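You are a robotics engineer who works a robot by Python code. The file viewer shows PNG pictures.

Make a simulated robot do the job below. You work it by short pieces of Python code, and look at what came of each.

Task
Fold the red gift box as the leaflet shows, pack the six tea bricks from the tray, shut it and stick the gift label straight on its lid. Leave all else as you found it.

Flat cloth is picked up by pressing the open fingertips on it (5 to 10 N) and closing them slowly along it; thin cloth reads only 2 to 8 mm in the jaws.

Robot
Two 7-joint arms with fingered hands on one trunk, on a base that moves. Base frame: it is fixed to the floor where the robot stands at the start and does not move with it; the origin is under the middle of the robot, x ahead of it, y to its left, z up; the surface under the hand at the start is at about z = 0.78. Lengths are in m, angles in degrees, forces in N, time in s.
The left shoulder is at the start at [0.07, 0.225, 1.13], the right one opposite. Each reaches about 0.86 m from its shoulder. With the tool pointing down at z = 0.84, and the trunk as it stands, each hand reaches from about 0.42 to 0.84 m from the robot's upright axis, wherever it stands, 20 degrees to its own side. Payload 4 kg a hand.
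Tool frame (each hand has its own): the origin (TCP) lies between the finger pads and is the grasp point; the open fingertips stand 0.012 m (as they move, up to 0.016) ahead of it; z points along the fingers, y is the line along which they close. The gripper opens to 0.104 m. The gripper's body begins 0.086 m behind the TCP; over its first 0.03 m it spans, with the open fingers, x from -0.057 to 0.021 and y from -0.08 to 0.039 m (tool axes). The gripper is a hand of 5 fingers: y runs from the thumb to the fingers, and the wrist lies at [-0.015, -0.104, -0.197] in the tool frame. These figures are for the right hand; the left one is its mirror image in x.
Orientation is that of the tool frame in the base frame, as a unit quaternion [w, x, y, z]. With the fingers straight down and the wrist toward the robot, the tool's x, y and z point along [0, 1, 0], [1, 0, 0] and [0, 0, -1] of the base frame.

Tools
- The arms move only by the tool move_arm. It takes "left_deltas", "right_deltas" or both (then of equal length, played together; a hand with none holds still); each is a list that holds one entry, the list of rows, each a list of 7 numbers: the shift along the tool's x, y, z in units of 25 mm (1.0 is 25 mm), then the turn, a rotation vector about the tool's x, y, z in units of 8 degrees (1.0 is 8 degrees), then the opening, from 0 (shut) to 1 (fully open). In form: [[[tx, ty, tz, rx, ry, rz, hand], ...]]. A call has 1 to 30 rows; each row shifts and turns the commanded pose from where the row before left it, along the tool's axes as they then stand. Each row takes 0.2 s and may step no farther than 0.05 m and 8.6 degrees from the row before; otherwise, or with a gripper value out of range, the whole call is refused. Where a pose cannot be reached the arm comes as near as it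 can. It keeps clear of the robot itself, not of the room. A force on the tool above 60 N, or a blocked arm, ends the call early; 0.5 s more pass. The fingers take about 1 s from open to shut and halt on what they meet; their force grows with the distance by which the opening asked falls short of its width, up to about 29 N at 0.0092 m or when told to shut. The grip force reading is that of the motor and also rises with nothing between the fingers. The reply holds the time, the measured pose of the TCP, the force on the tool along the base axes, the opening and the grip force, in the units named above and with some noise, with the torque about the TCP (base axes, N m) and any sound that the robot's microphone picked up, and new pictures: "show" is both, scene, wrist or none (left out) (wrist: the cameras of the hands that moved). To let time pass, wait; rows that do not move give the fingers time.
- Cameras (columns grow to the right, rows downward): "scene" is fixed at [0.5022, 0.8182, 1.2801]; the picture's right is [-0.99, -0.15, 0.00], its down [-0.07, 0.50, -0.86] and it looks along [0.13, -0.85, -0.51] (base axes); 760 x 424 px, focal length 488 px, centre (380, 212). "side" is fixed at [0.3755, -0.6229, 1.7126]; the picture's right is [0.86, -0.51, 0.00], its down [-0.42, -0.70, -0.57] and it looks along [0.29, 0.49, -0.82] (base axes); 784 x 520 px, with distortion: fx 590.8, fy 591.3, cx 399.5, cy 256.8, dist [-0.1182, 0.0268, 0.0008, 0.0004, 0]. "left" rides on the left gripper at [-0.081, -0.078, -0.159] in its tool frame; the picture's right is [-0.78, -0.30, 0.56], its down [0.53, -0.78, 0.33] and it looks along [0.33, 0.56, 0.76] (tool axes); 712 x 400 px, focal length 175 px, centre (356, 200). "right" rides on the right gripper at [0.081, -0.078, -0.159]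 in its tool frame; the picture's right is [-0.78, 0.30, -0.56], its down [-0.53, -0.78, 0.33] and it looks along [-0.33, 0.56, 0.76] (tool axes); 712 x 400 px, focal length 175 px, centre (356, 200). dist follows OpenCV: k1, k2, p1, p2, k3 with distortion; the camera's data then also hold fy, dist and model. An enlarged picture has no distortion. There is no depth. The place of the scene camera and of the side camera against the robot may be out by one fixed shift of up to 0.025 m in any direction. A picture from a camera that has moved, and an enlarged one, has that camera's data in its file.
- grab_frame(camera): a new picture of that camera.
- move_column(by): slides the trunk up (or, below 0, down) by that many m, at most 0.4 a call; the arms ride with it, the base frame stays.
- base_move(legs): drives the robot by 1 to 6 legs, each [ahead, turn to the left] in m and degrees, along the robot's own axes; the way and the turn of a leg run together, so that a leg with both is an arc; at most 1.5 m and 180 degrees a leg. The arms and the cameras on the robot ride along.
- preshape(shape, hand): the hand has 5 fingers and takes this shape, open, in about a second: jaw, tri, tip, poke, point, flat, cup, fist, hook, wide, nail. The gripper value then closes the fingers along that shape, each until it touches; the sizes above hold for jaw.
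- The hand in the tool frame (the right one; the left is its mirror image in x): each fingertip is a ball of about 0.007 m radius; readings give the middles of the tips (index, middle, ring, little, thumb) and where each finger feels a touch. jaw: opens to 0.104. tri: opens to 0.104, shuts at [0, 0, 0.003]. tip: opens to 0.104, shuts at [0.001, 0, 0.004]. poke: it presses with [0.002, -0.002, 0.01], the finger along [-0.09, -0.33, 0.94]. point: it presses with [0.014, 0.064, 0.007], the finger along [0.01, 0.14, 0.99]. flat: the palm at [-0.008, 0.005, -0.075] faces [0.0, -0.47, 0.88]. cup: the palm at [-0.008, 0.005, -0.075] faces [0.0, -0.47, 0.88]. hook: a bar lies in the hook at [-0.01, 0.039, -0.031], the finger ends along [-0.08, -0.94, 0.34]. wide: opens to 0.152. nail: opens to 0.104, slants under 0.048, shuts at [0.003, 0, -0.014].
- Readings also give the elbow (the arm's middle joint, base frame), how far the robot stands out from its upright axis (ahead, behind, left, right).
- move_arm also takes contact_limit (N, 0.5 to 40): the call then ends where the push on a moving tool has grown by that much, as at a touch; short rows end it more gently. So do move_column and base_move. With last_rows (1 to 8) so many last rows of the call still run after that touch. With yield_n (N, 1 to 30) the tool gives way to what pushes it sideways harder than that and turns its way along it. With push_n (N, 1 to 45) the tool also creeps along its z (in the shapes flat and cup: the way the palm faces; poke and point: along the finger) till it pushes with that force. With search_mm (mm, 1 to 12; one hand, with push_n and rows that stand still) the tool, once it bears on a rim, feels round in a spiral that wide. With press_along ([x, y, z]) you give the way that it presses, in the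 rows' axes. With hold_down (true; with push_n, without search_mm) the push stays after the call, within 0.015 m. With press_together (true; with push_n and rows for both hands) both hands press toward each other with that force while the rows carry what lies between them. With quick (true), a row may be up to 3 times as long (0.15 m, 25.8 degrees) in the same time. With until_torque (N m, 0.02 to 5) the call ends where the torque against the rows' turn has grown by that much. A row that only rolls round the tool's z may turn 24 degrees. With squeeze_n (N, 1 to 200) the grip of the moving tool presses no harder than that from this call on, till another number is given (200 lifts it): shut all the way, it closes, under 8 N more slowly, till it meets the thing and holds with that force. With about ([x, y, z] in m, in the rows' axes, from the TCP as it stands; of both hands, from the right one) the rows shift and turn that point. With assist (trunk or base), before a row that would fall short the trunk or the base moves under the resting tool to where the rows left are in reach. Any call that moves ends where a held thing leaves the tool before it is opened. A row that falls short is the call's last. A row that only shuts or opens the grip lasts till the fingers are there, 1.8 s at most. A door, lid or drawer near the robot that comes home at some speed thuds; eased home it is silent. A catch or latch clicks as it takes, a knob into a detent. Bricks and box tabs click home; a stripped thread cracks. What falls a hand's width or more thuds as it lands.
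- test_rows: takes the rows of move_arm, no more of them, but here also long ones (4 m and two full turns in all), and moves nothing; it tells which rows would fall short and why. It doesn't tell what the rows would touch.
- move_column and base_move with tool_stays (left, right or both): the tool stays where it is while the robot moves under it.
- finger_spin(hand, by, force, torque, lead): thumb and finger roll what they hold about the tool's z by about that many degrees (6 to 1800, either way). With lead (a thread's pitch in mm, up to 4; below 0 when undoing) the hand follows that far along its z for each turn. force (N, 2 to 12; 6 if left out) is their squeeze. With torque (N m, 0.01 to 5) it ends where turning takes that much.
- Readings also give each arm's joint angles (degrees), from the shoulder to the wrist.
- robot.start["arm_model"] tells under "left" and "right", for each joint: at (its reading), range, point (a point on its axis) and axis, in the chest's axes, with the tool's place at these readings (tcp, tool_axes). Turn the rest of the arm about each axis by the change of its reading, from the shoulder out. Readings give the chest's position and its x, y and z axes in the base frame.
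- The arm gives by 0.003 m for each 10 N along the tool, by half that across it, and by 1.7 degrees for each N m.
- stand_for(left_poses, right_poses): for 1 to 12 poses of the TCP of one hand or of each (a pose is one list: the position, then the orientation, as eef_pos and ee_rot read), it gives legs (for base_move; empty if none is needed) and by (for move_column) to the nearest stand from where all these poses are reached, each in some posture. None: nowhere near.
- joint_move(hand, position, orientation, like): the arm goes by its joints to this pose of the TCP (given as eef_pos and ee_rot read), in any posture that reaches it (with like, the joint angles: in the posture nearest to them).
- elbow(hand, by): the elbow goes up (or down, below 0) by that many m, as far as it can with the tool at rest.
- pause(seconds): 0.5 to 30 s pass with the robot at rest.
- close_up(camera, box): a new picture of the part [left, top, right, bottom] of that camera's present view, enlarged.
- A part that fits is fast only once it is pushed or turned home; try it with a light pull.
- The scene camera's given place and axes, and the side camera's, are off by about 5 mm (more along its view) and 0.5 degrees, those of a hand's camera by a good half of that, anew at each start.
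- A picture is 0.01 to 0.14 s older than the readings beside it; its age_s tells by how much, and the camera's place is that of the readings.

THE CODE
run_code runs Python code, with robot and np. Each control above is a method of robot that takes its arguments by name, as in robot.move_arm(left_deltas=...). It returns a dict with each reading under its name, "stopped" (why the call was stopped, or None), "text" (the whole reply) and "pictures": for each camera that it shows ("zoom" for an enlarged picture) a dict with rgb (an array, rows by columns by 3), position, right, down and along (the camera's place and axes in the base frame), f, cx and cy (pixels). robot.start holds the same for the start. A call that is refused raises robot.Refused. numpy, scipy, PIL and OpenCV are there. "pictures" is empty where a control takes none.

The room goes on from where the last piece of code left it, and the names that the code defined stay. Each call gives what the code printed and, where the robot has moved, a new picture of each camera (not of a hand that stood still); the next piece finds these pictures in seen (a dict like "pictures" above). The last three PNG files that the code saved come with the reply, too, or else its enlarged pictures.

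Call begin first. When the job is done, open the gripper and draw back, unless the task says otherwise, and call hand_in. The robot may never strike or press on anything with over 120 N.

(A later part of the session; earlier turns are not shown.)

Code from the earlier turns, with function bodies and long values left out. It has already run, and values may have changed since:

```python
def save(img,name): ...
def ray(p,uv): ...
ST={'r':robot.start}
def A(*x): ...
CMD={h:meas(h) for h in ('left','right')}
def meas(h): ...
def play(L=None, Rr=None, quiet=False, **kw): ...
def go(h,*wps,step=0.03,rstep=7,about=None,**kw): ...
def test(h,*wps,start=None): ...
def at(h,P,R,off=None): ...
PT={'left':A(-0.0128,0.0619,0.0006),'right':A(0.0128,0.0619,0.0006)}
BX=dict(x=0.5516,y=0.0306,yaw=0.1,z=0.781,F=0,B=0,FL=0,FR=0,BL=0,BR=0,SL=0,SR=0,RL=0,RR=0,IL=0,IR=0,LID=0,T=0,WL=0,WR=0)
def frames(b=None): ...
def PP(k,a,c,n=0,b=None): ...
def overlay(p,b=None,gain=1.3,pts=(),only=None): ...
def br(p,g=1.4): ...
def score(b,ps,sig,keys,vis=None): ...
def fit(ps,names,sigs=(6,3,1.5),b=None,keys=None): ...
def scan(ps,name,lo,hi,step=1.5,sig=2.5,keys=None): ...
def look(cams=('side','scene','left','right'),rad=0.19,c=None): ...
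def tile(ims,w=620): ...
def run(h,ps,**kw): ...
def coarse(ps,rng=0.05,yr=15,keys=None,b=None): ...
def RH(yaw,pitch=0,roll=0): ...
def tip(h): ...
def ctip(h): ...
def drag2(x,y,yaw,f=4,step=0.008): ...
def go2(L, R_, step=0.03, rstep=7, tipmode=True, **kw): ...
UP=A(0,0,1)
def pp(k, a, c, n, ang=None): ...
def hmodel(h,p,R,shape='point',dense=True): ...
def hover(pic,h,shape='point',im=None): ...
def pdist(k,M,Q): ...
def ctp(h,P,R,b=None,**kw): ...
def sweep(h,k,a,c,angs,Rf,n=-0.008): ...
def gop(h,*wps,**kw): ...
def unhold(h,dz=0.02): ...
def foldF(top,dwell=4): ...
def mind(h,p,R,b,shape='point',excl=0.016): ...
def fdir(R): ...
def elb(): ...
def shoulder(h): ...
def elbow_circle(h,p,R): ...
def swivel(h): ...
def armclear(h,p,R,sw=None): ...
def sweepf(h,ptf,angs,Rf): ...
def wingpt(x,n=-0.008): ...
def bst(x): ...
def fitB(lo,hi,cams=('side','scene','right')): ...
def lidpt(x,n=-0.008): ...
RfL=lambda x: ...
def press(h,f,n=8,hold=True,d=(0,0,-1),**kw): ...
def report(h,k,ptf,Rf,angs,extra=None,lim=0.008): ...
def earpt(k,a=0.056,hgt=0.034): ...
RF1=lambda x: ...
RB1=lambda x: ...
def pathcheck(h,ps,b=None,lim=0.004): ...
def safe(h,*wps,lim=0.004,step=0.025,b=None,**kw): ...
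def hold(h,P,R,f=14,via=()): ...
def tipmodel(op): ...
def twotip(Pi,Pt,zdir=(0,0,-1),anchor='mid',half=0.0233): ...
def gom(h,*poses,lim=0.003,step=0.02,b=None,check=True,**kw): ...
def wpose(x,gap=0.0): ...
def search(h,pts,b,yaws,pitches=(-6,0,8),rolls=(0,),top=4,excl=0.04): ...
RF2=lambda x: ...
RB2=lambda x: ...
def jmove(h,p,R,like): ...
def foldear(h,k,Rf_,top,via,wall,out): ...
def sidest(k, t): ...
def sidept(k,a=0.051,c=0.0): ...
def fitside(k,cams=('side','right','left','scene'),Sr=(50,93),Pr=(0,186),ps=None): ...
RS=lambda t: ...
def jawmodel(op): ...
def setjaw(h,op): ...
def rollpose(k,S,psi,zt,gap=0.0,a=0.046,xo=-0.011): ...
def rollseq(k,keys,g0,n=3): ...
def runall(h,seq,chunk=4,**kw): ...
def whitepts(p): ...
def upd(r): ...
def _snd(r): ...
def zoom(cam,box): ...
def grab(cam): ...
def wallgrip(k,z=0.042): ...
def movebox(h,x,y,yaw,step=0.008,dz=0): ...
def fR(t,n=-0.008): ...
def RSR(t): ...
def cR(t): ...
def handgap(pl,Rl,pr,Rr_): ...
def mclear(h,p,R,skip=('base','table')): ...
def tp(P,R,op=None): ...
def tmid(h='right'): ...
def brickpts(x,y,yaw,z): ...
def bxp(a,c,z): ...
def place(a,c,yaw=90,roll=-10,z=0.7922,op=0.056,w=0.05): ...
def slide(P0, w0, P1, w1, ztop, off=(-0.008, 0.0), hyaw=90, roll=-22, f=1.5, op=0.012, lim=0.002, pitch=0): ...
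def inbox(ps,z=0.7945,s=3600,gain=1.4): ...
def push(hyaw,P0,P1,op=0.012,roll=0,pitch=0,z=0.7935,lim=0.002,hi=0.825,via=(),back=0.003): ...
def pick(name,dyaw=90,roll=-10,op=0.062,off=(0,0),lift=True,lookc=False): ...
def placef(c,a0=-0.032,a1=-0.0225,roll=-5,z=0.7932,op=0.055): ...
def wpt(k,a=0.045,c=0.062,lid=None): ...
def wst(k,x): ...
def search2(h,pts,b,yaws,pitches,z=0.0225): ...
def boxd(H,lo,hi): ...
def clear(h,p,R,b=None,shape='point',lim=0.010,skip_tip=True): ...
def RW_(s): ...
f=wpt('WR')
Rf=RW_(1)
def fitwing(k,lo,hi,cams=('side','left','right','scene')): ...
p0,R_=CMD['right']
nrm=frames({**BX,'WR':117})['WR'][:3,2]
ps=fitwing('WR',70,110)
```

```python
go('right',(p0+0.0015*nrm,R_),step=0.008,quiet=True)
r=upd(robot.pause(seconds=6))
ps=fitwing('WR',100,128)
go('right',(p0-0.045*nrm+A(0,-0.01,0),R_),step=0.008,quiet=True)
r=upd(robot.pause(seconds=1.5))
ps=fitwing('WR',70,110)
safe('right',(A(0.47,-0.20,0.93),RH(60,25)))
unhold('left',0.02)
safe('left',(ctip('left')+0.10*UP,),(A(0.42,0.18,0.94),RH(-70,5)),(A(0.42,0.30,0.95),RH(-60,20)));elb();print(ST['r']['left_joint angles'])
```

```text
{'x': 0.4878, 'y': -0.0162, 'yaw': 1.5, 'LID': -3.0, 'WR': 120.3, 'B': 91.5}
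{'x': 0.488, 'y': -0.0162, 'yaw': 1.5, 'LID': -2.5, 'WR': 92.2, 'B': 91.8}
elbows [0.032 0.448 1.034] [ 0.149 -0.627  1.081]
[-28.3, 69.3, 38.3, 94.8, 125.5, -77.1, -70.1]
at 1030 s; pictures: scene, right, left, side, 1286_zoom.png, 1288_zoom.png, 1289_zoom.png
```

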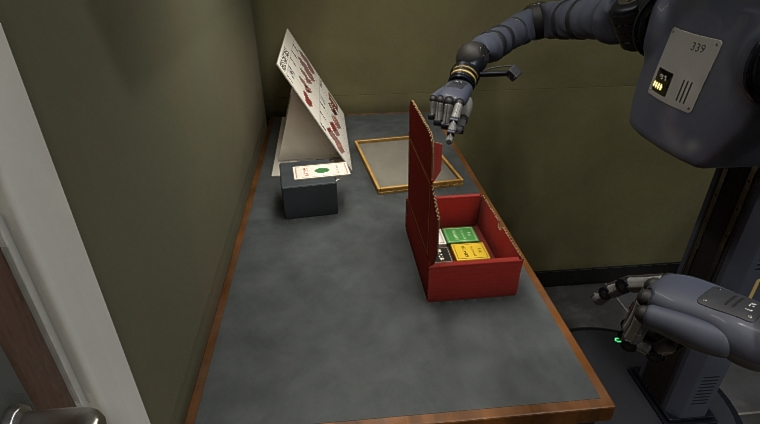

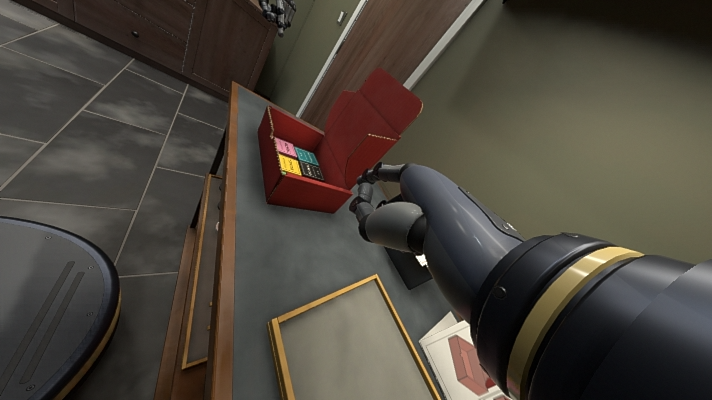

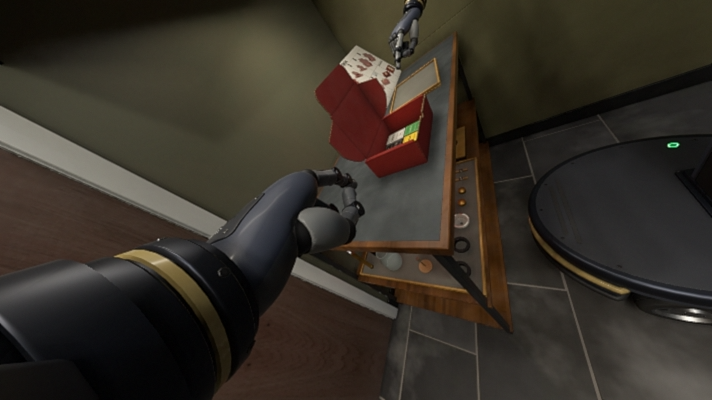

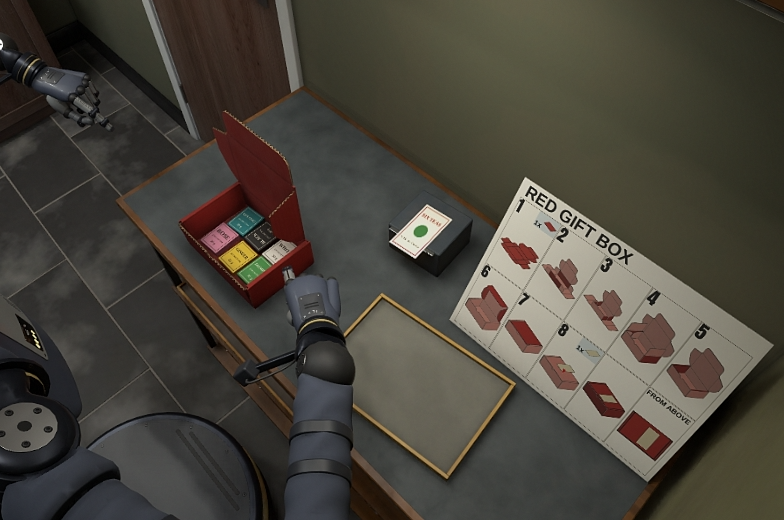

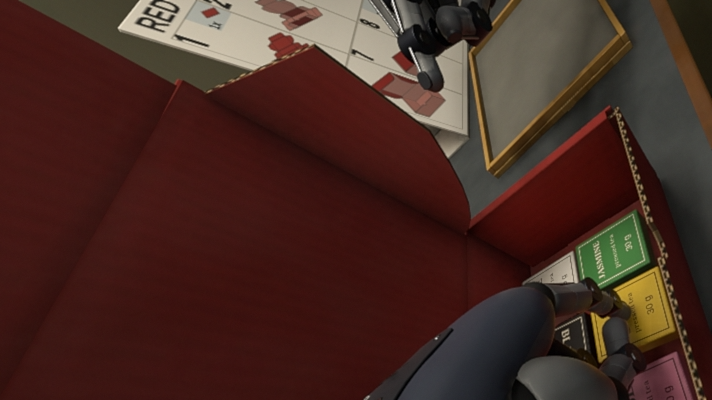

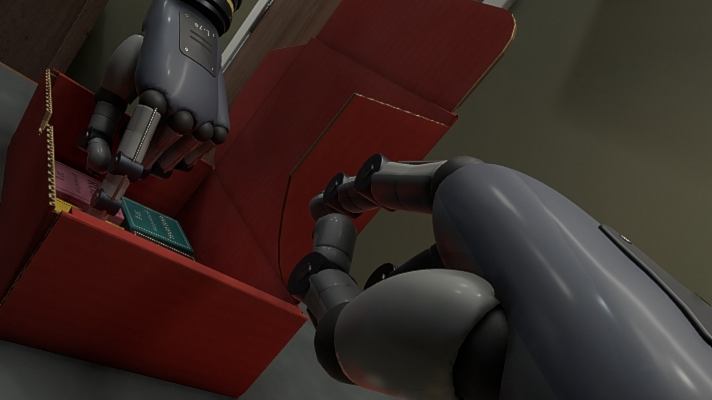

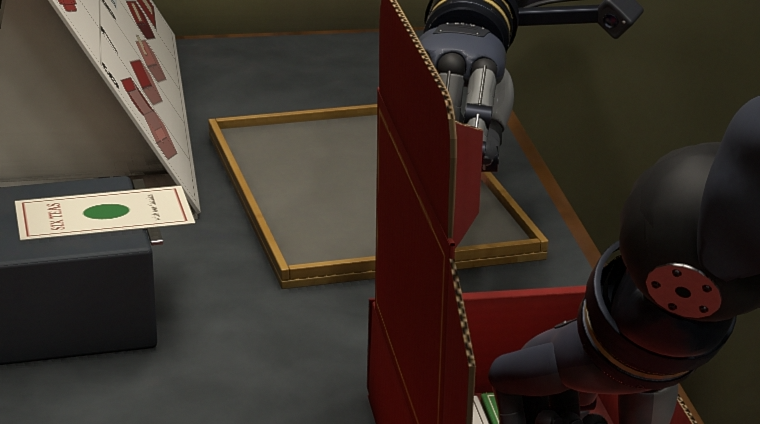

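```python
BX.update(B=91.5,LID=-2.2)
f=wpt('WL',lid=lambda x:np.interp(x,[0,40,90],[0,10,1]))
RfL=lambda x:RH(-np.interp(x,[0,30,113],[90,86,66]),np.interp(x,[0,113],[27,36]))
for x in (-18,-4,20,40,60,90,113):
    P=f(x);R=RfL(x);print(x,P.round(3),ctp('left',P,R,wst('WL',x),lim=0.008),armclear('left',at('left',P,R,PT['left']),R))
W=[(A(0.50,0.24,0.93),RH(-80,27)),(A(0.58,0.19,0.92),RfL(0))]+[(f(x),RfL(x)) for x in (-18,20,60,113)]
print(test('left',*[(at('left',P,R,PT['left']),R) for P,R in W])[:400])
RR_=RH(10,-9);P=PP('base',0.030,0.008,0.0215)
hold('right',P,RR_,11,via=[(A(0.45,-0.10,0.94),RH(30,0)),(P+A(-0.02,0,0.10),RR_)])
```

```text
-18 [0.576 0.124 0.912] {} {'elbow': array([0.295, 0.351, 1.034]), 'table': 0.194, 'reach': 0.596}
-4 [0.566 0.128 0.912] {'WL:idx': -1.9} {'elbow': array([0.284, 0.36 , 1.031]), 'table': 0.195, 'reach': 0.588}
20 [0.541 0.128 0.911] {'WL:idx': 2.5} {'elbow': array([0.249, 0.384, 1.018]), 'table': 0.189, 'reach': 0.56}
40 [0.522 0.122 0.907] {'WL:idx': 4.8} {'elbow': array([0.214, 0.401, 1.005]), 'table': 0.178, 'reach': 0.53}
60 [0.513 0.111 0.908] {'WL:idx': 4.0} {'elbow': array([0.188, 0.41 , 0.997]), 'table': 0.17, 'reach': 0.503}
90 [0.51  0.09  0.912] {'WL:idx': 4.5} {'elbow': array([0.158, 0.416, 0.986]), 'table': 0.159, 'reach': 0.465}
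113 [0.511 0.072 0.912] {'WL:idx': 5.4} {'elbow': array([0.142, 0.416, 0.979]), 'table': 0.149, 'reach': 0.439}
every row is in reach
left fingertips at the last pose, as now bent (base frame): [[0.478, 0.191, 0.913], [0.442, 0.277, 0.918], [0.451, 0.291, 0.922], [0.459, 0.3, 0.925], [0.45, 0.221, 0.916]]
hold right [ 0.5188 -0.0059  0.8018] [-2.4 -2.4 10.6]
elbows [0.029 0.449 1.039] [ 0.364 -0.371  1.01 ]
at 1037 s; pictures: scene, right, side
```

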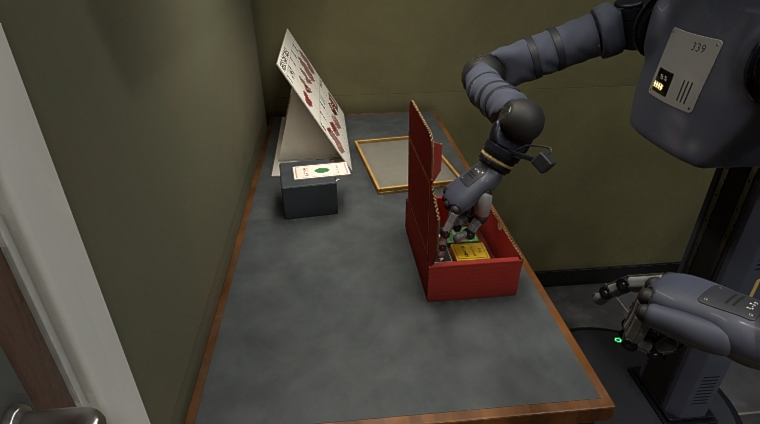

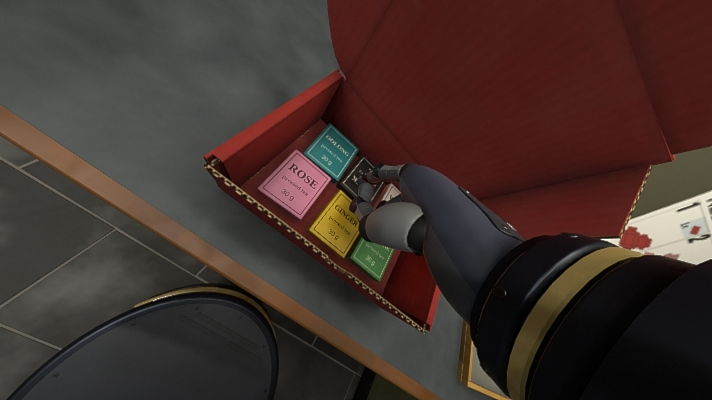

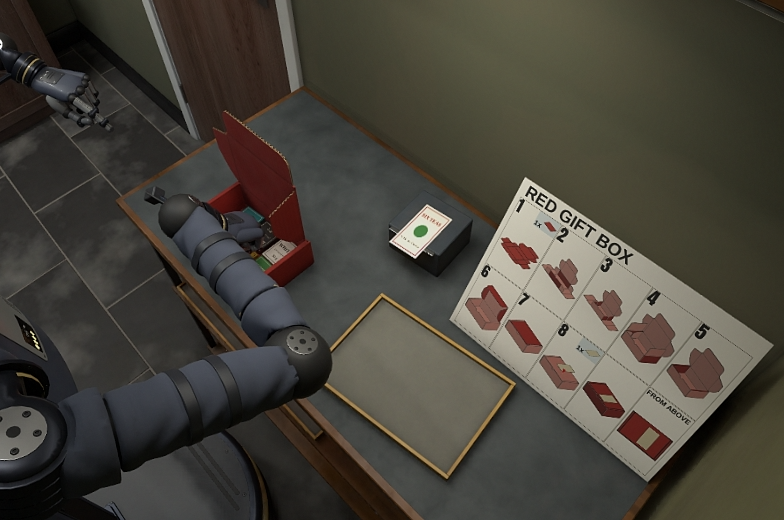

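```python
safe('left',(A(0.50,0.24,0.93),RH(-80,27)),(A(0.578,0.19,0.92),RfL(0)),(f(-18),))
r=run('left',sweepf('left',f,list(np.arange(-13,111,5))+[112],RfL))
print(handgap(*meas('left'),*meas('right')))
ps=fitwing('WL',85,130)
save(tile([overlay(p) for p in ps],w=780),'a.png')
```

```text
t=1047.1 stopped=None
  l p=[0.5017 0.1267 0.8782] err=[-0.1  2.9  2.5] 0.4deg F=[0.3 2.7 0.5] op=0.0003 gf=0.0
  | left_touch: [[-0.01, 0.0692, 0.0048], -, -, -, -]
  | right_still pressing with: 11
  | right_touch: [[0.0135, 0.0676, 0.0052], -, -, -, -]
  | left joints allow a turn about the tool's z of: [140.0, -30.0]
  | stops so far: 1
0.07113866646161006
{'x': 0.4885, 'y': -0.0147, 'yaw': 1.2, 'LID': 2.2, 'WL': 112.1, 'B': 91.1}
at 1047 s; pictures: scene, left, side, a.png
```

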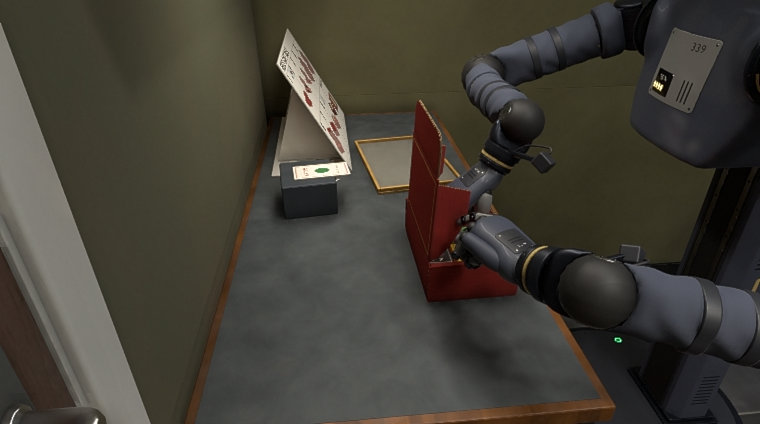

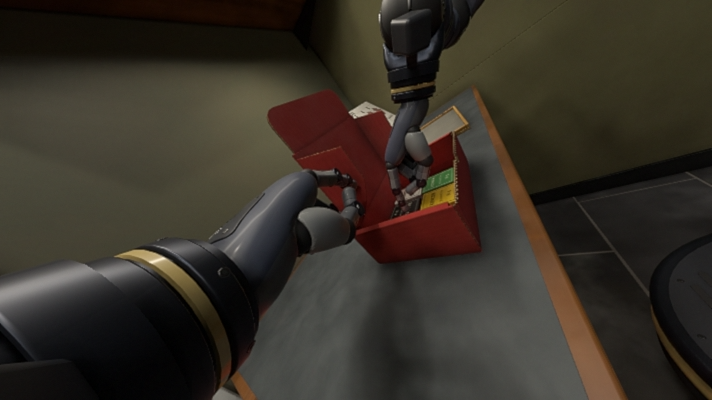

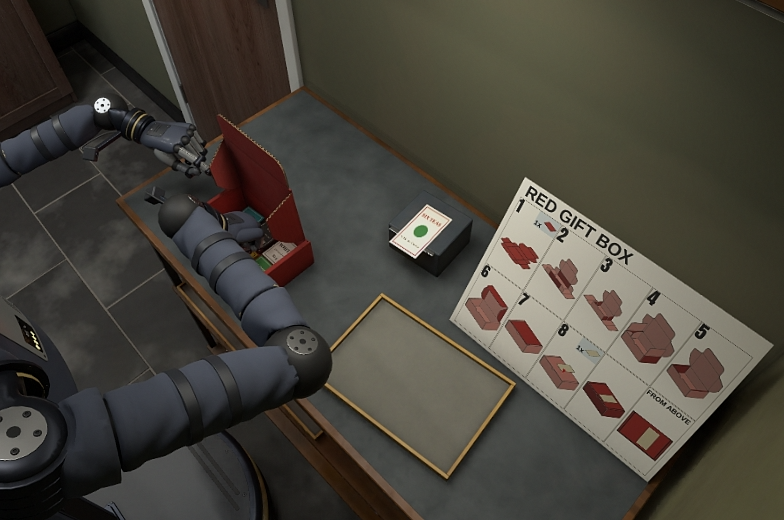

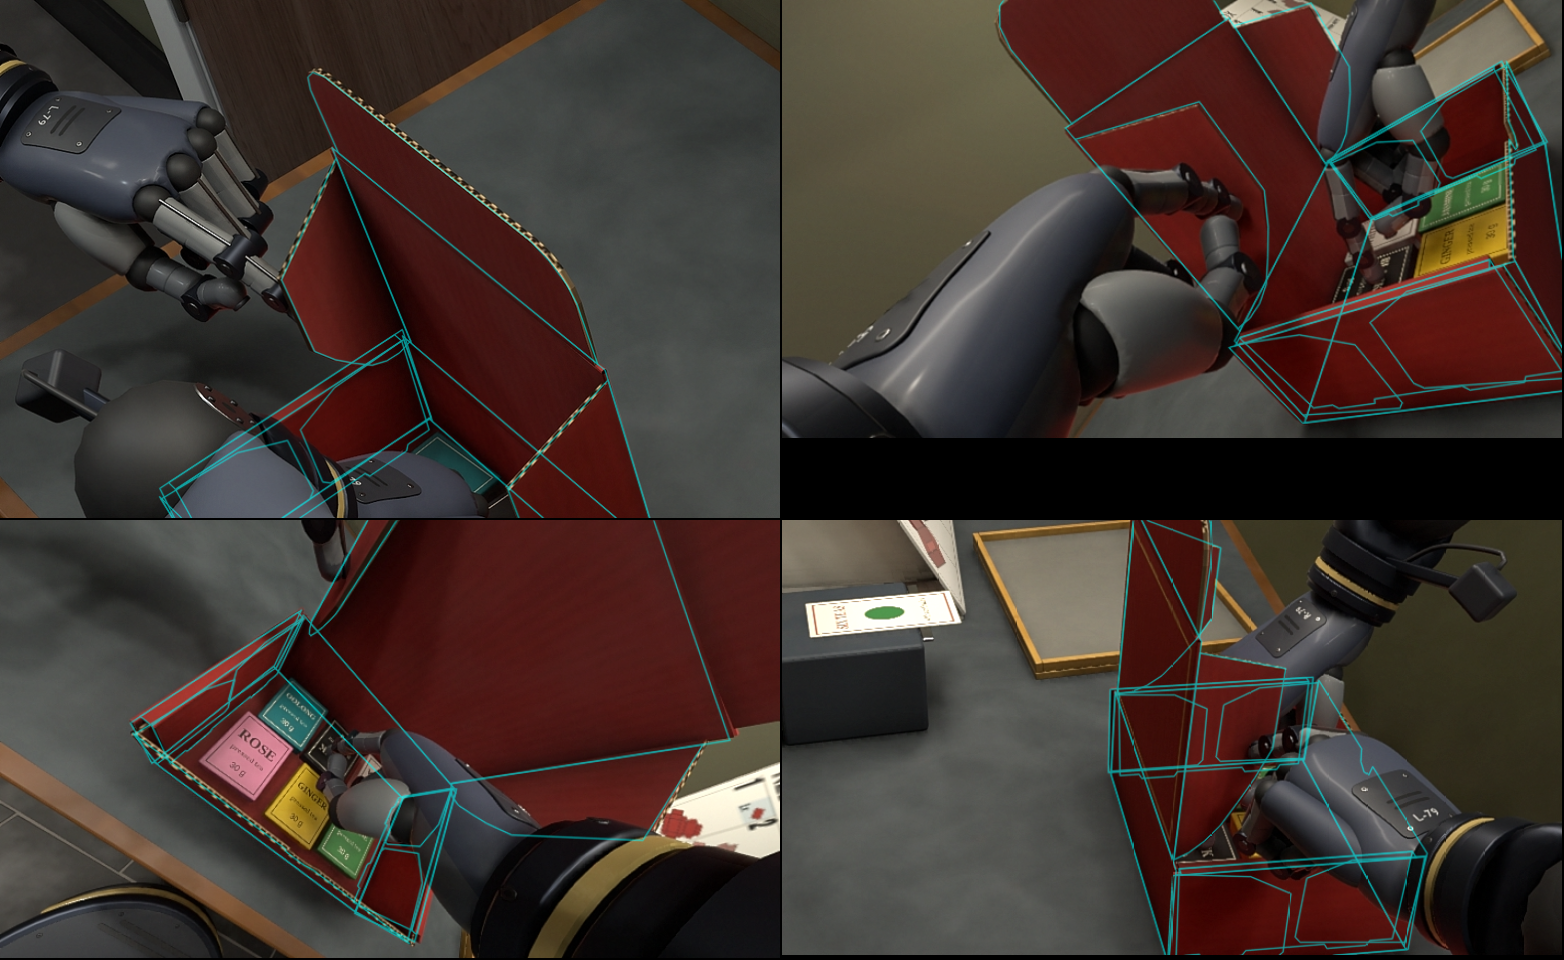

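```python
p0,R_=CMD['left'];nrm=frames({**BX,'WL':114})['WL'][:3,2]
go('left',(p0+0.001*nrm,R_),quiet=True)
r=upd(robot.pause(seconds=13))
ps=fitwing('WL',100,128)
go('left',(p0-0.04*nrm+A(0,0.01,0),R_),step=0.008,quiet=True)
r=upd(robot.pause(seconds=1.5))
ps=fitwing('WL',70,110)
save(tile([overlay(p) for p in ps],w=780),'a.png')
```

```text
{'x': 0.4886, 'y': -0.0153, 'yaw': 1.3, 'LID': -0.6, 'WL': 113.0, 'B': 91.6}
{'x': 0.4888, 'y': -0.0151, 'yaw': 1.1, 'LID': 0.0, 'WL': 89.1, 'B': 91.2}
at 1064 s; pictures: scene, right, left, side, a.png
```

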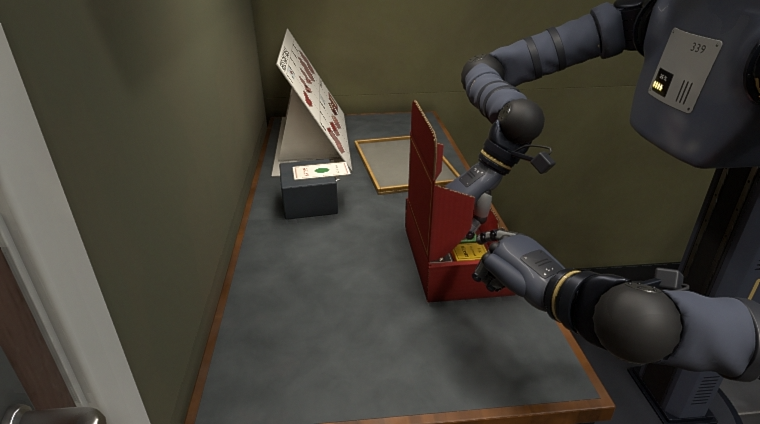

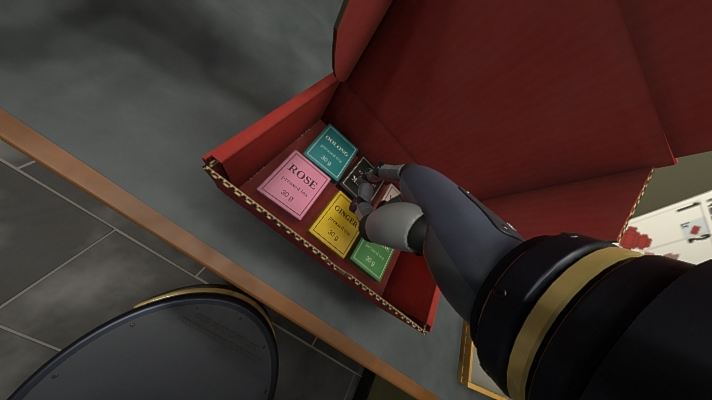

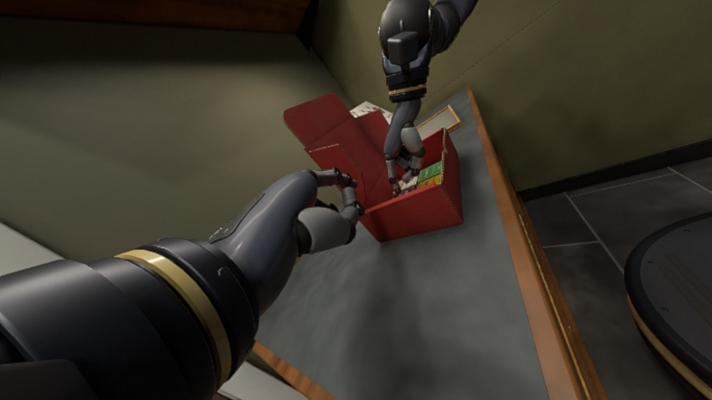

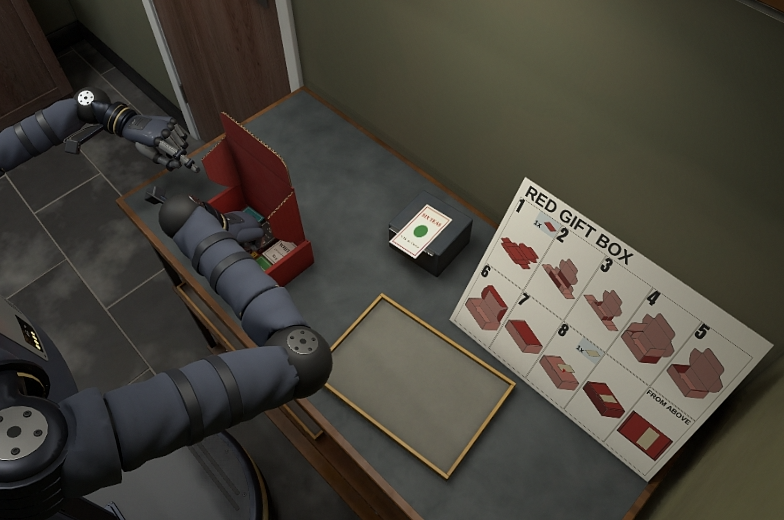

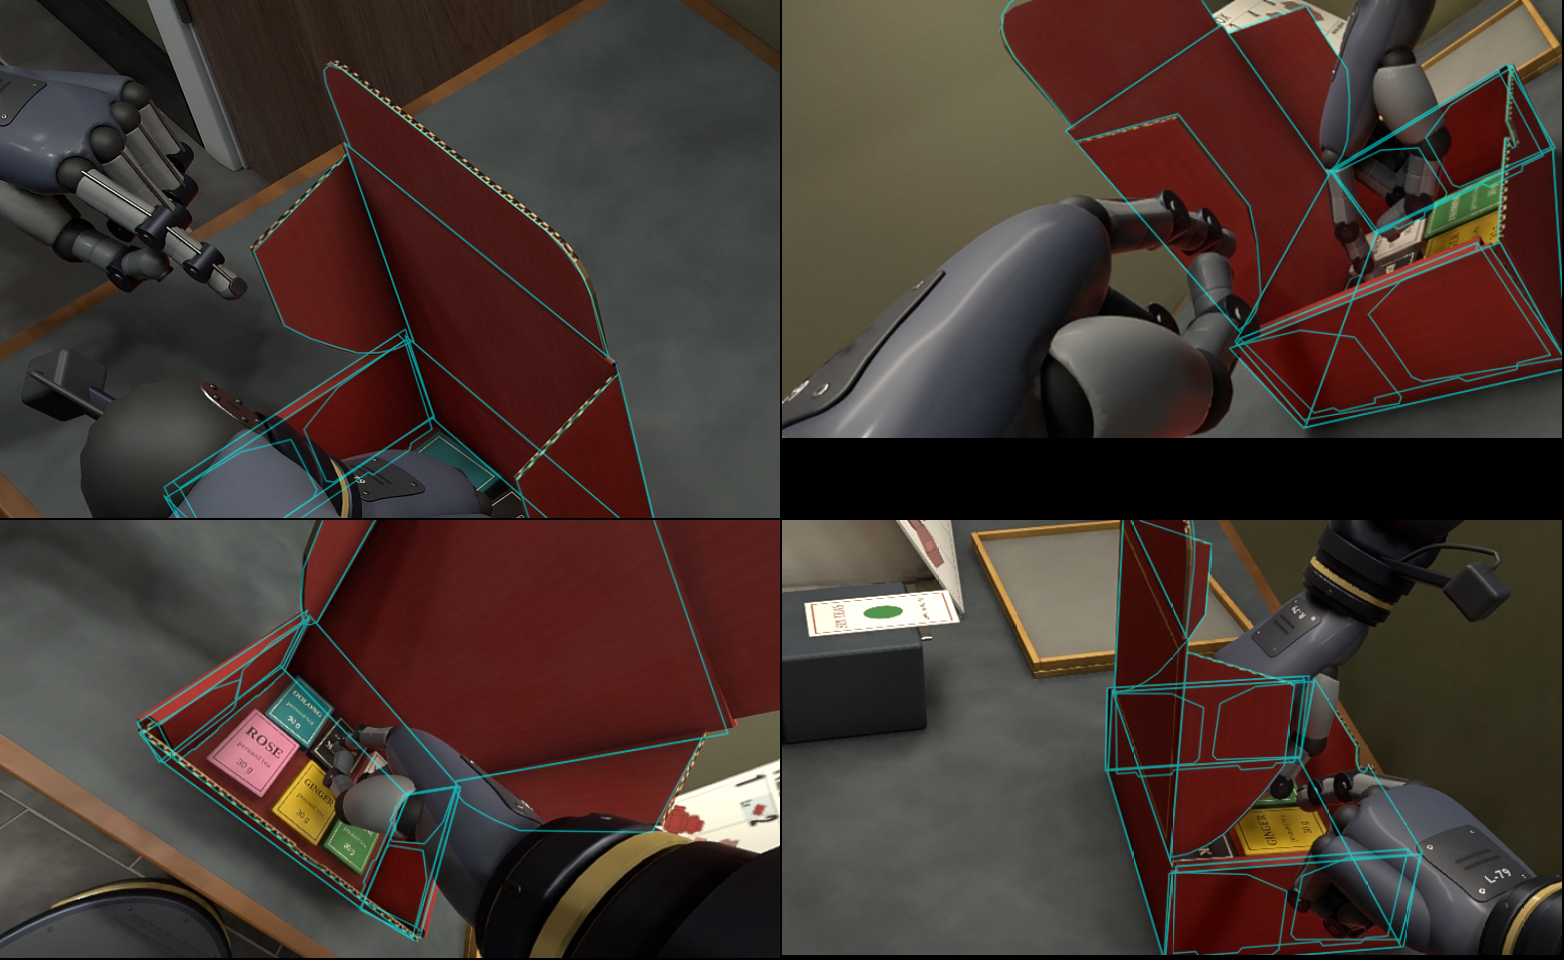

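```python
unhold('right',0.02)
safe('right',(ctip('right')+A(-0.025,0,0.10),),(A(0.47,-0.03,0.95),RH(8,35)))
safe('left',(A(0.47,0.20,0.95),RH(-70,25)))
PHI=-4
def tst(T,phi=None): return {**BX,'T':T,'LID':(PHI if phi is None else phi)+90-BX['B']}
def bstop(T): return PP('LID',np.interp(T,[0,20,70,100],[0.128,0.127,0.120,0.106]),0.004,0.0095,tst(T))
def tpush(T,n=-0.0085): return PP('T',np.interp(T,[0,100],[0.055,0.049]),0.0,n,tst(T))
RB=RH(6,69)
RP=lambda T:RH(-78,np.interp(T,[0,60],[2,12]),np.interp(T,[0,100],[-0,0]))
for T in (-12,0,20,45,70,90,100,108):
    b=tst(max(T,0));pl=at('left',tpush(T),RP(T),PT['left']);pr=at('right',bstop(T),RB,PT['right'])
    print(T,tpush(T).round(3),ctp('left',tpush(T),RP(T),b,lim=0.007),ctp('right',bstop(T),RB,b,lim=0.007),round(handgap(pl,RP(T),pr,RB),3),armclear('right',pr,RB),armclear('left',pl,RP(T))['reach'])
W=[(A(0.56,0.17,1.06),RP(0)),(A(0.60,0.05,1.07),RP(0))]+[(tpush(x),RP(x)) for x in (-12,30,70,100)]
print(test('left',*[(at('left',P,R,PT['left']),R) for P,R in W])[:600])
print(test('right',*[(at('right',P,RB,PT['right']),RB) for P in (bstop(0)-A(0.05,0,0),bstop(0),bstop(100))])[:600])
```

```text
-12 [ 0.592 -0.013  1.04 ] {'T:thumb': 7.0} {} 0.056 {'elbow': array([ 0.361, -0.352,  0.999]), 'table': 0.078, 'reach': 0.432} 0.529
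0 [ 0.581 -0.013  1.043] {'T:idx': -0.9} {} 0.055 {'elbow': array([ 0.361, -0.352,  0.999]), 'table': 0.078, 'reach': 0.432} 0.519
20 [ 0.562 -0.014  1.043] {'T:idx': 1.6} {} 0.05 {'elbow': array([ 0.36 , -0.351,  0.998]), 'table': 0.077, 'reach': 0.432} 0.497
45 [ 0.541 -0.014  1.034] {'T:idx': 4.4} {} 0.04 {'elbow': array([ 0.36 , -0.351,  0.996]), 'table': 0.074, 'reach': 0.434} 0.471
70 [ 0.526 -0.014  1.017] {'T:idx': 6.4} {} 0.024 {'elbow': array([ 0.359, -0.35 ,  0.995]), 'table': 0.071, 'reach': 0.436} 0.452
90 [ 0.52  -0.014  1.001] {} {} 0.016 {'elbow': array([ 0.357, -0.349,  0.99 ]), 'table': 0.063, 'reach': 0.441} 0.445
100 [ 0.519 -0.014  0.992] {} {} 0.012 {'elbow': array([ 0.356, -0.348,  0.988]), 'table': 0.059, 'reach': 0.443} 0.444
108 [ 0.519 -0.014  0.985] {} {'T:idx': -0.6} 0.005 {'elbow': array([ 0.356, -0.348,  0.988]), 'table': 0.059, 'reach': 0.443} 0.443
every row is in reach
left fingertips at the last pose, as now bent (base frame): [[0.507, 0.109, 0.994], [0.494, 0.192, 1.035], [0.505, 0.202, 1.041], [0.516, 0.208, 1.045], [0.487, 0.141, 1.014]]
every row is in reach
right fingertips at the last pose, as now bent (base frame): [[0.542, 0.123, 0.956], [0.476, 0.074, 0.911], [0.476, 0.058, 0.911], [0.475, 0.045, 0.912], [0.506, 0.115, 0.936]]
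at 1070 s; pictures: scene, right, left, side
```

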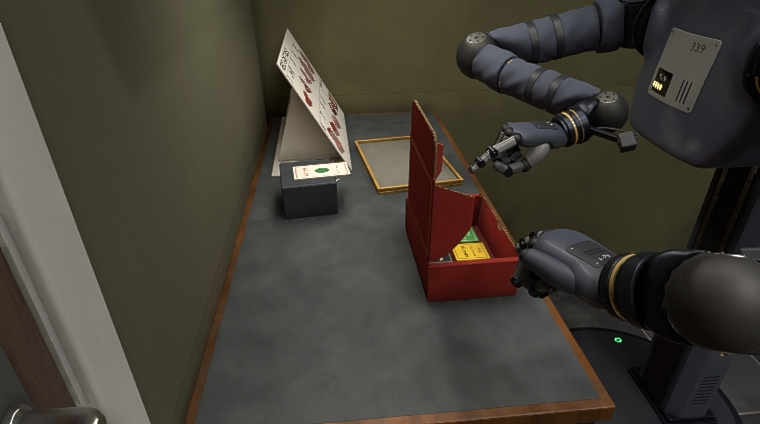

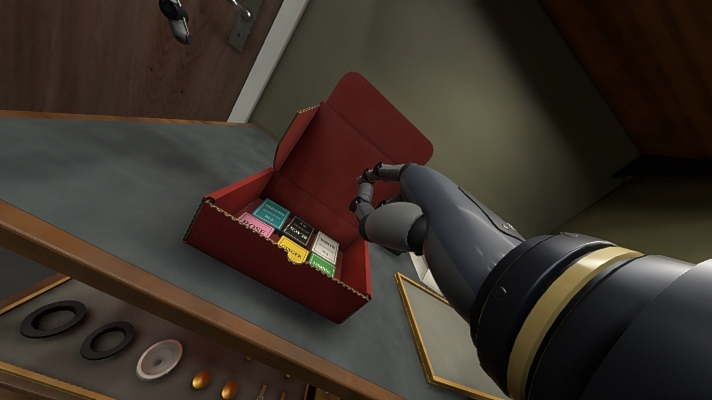

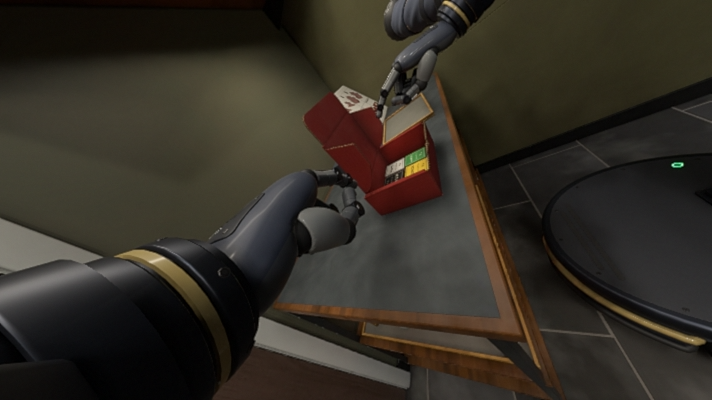

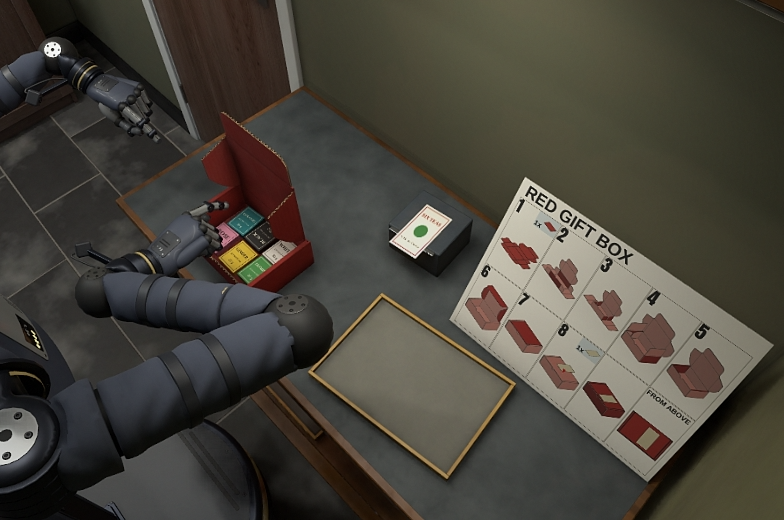

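```python
pl=grab('left');pr=grab('right')
save(tile([br(pl,2.5),br(pr,2.5)],w=800),'a.png')
for p,uv in ((pl,(279,29)),(pl,(285,8)),(pl,(100,12)),(pr,(528,72)),(pr,(540,3)),(pr,(632,140))):
    d=ray(p,uv);o=np.array(p['position'])
    d=np.array(d).ravel()
    print(uv,'at wall',(o+d*(0.90-o[0])/d[0]).round(2),'at x=.65',(o+d*(0.65-o[0])/d[0]).round(2))
```

```text
Traceback (most recent call last):
  File "code136", line 6, in <module>
    print(uv,'at wall',(o+d*(0.90-o[0])/d[0]).round(2),'at x=.65',(o+d*(0.65-o[0])/d[0]).round(2))
                        ~^~~~~~~~~~~~~~~~~~~
ValueError: operands could not be broadcast together with shapes (3,) (6,)
at 1070 s; pictures: a.png
```

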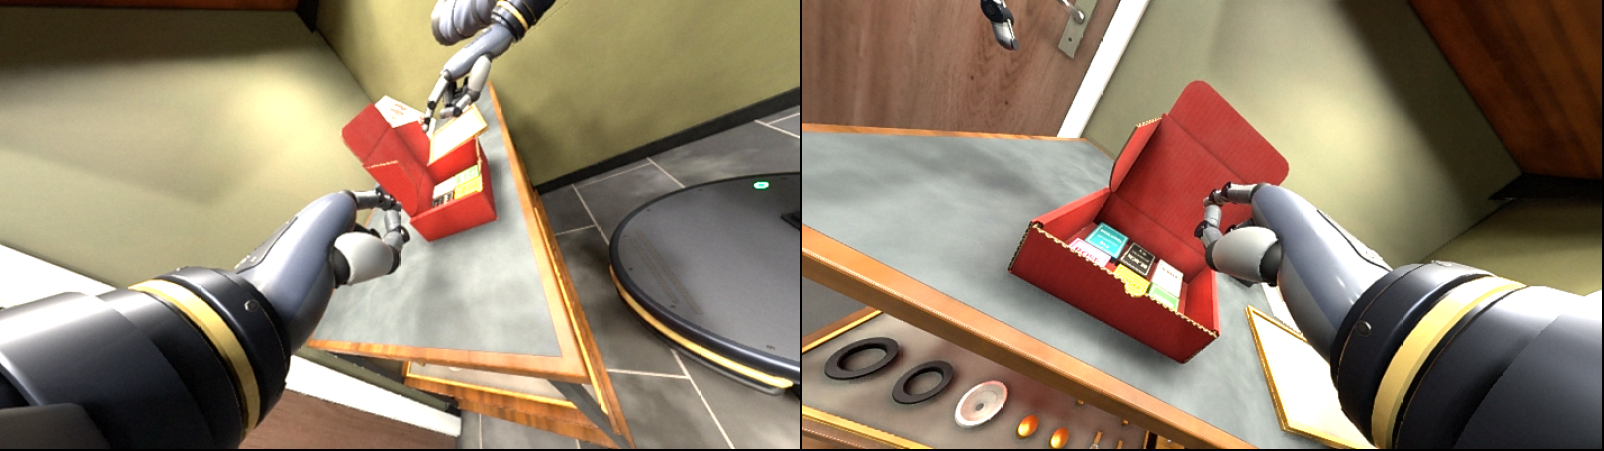

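```python
for p,uv in ((pl,(262,10)),(pl,(100,12)),(pl,(10,10)),(pr,(540,3)),(pr,(590,80)),(pr,(638,152))):
    o,d=ray(p,uv)
    print(uv,'at wall',(o+d*(0.90-o[0])/d[0]).round(2))
```

```text
(262, 10) at wall [ 0.9  -0.76  1.53]
(100, 12) at wall [ 0.9  -0.09  1.52]
(10, 10) at wall [0.9  0.05 1.53]
(540, 3) at wall [ 0.9  -0.15  1.53]
(590, 80) at wall [ 0.9  -0.42  1.53]
(638, 152) at wall [ 0.9  -0.75  1.53]
at 1070 s; pictures: none, as the robot has not moved
```

```python
def bstop(T): return PP('LID',np.interp(T,[0,20,70,100],[0.128,0.127,0.120,0.106]),-0.006,0.0105,tst(T))
def tpush(T,n=-0.0085): return PP('T',np.interp(T,[0,100],[0.055,0.049]),0.010,n,tst(T))
RB=RH(3,69)
print(ctp('right',bstop(90),RB,tst(90),lim=0.02))
safe('left',(A(0.50,0.20,1.06),RP(0)),(A(0.605,0.14,1.075),RP(0)),(A(0.605,0.0,1.075),),(tpush(-18),),lim=0.003);elb()
safe('right',(bstop(0)-A(0.06,0,0),RB),(bstop(0)-A(0.018,0,0),));elb()
def tfold(Ts,**kw):
    return play([(at('left',tpush(T),RP(T),PT['left']),RP(T),1.0) for T in Ts],[(at('right',bstop(T),RB,PT['right']),RB,1.0) for T in Ts],**kw)
gop('right',(bstop(0),),step=0.004,quiet=True)
r=tfold(np.arange(-16,21,2.0))
def fitlid(Tr,Lr=(-20,40),cams=('side','scene','left','right')):
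    ps=look(cams,rad=0.16,c=PP('LID',0.07,0,0.03))
    best=max(((dx,l) for dx in np.arange(-0.012,0.04,0.004) for l in [BX['LID']]),key=lambda z:score({**BX,'x':BX['x']+z[0]},ps,3,['base','F','SL','SR','RL','RR']));BX['x']+=float(best[0])
    fit(ps,['x','y','yaw'],sigs=(3,),keys=['base','F','SL','SR','RL','RR'])
    for _ in range(2): scan(ps,'LID',*Lr,keys=['LID','WL','WR']);scan(ps,'T',*Tr,keys=['T'])
    fit(ps,['x','y','yaw','B','LID','T'],sigs=(2.5,1.5));return ps
B0=dict(BX)
ps=fitlid((0,40));save(tile([overlay(p) for p in ps],w=780),'a.png')
```

```text
{'LID:idx': 9.7, 'T:idx': 13.2}
elbows [0.349 0.295 1.07 ] [ 0.383 -0.361  1.056]
elbows [0.351 0.294 1.071] [ 0.347 -0.36   0.968]
t=1081.9 stopped=None
  l p=[0.5616 0.0604 1.0389] err=[0.1 1.  1. ] 0.5deg F=[ 1.6 -1.1 -0.4] op=0.0960 gf=0.1
  r p=[ 0.5342 -0.034   0.9195] err=[-1.1 -0.3 -0.1] 0.5deg F=[-3.   0.2  0.6] op=0.0001 gf=0.1
  | left_touch: [[-0.0182, 0.0618, -0.0011], -, -, -, -]
  | right_touch: [[0.0101, 0.069, 0.0044], -, -, -, -]
  | left joints allow a turn about the tool's z of: [120.0, -220.0]
  | right joints allow a turn about the tool's z of: [80.0, -140.0]
  | stops so far: 1
{'x': 0.494, 'y': -0.0164, 'yaw': 1.8}
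{'x': 0.4931, 'y': -0.0158, 'yaw': 2.2, 'B': 91.5, 'LID': -1.1, 'T': 8.6}
at 1082 s; pictures: scene, right, left, side, a.png
```

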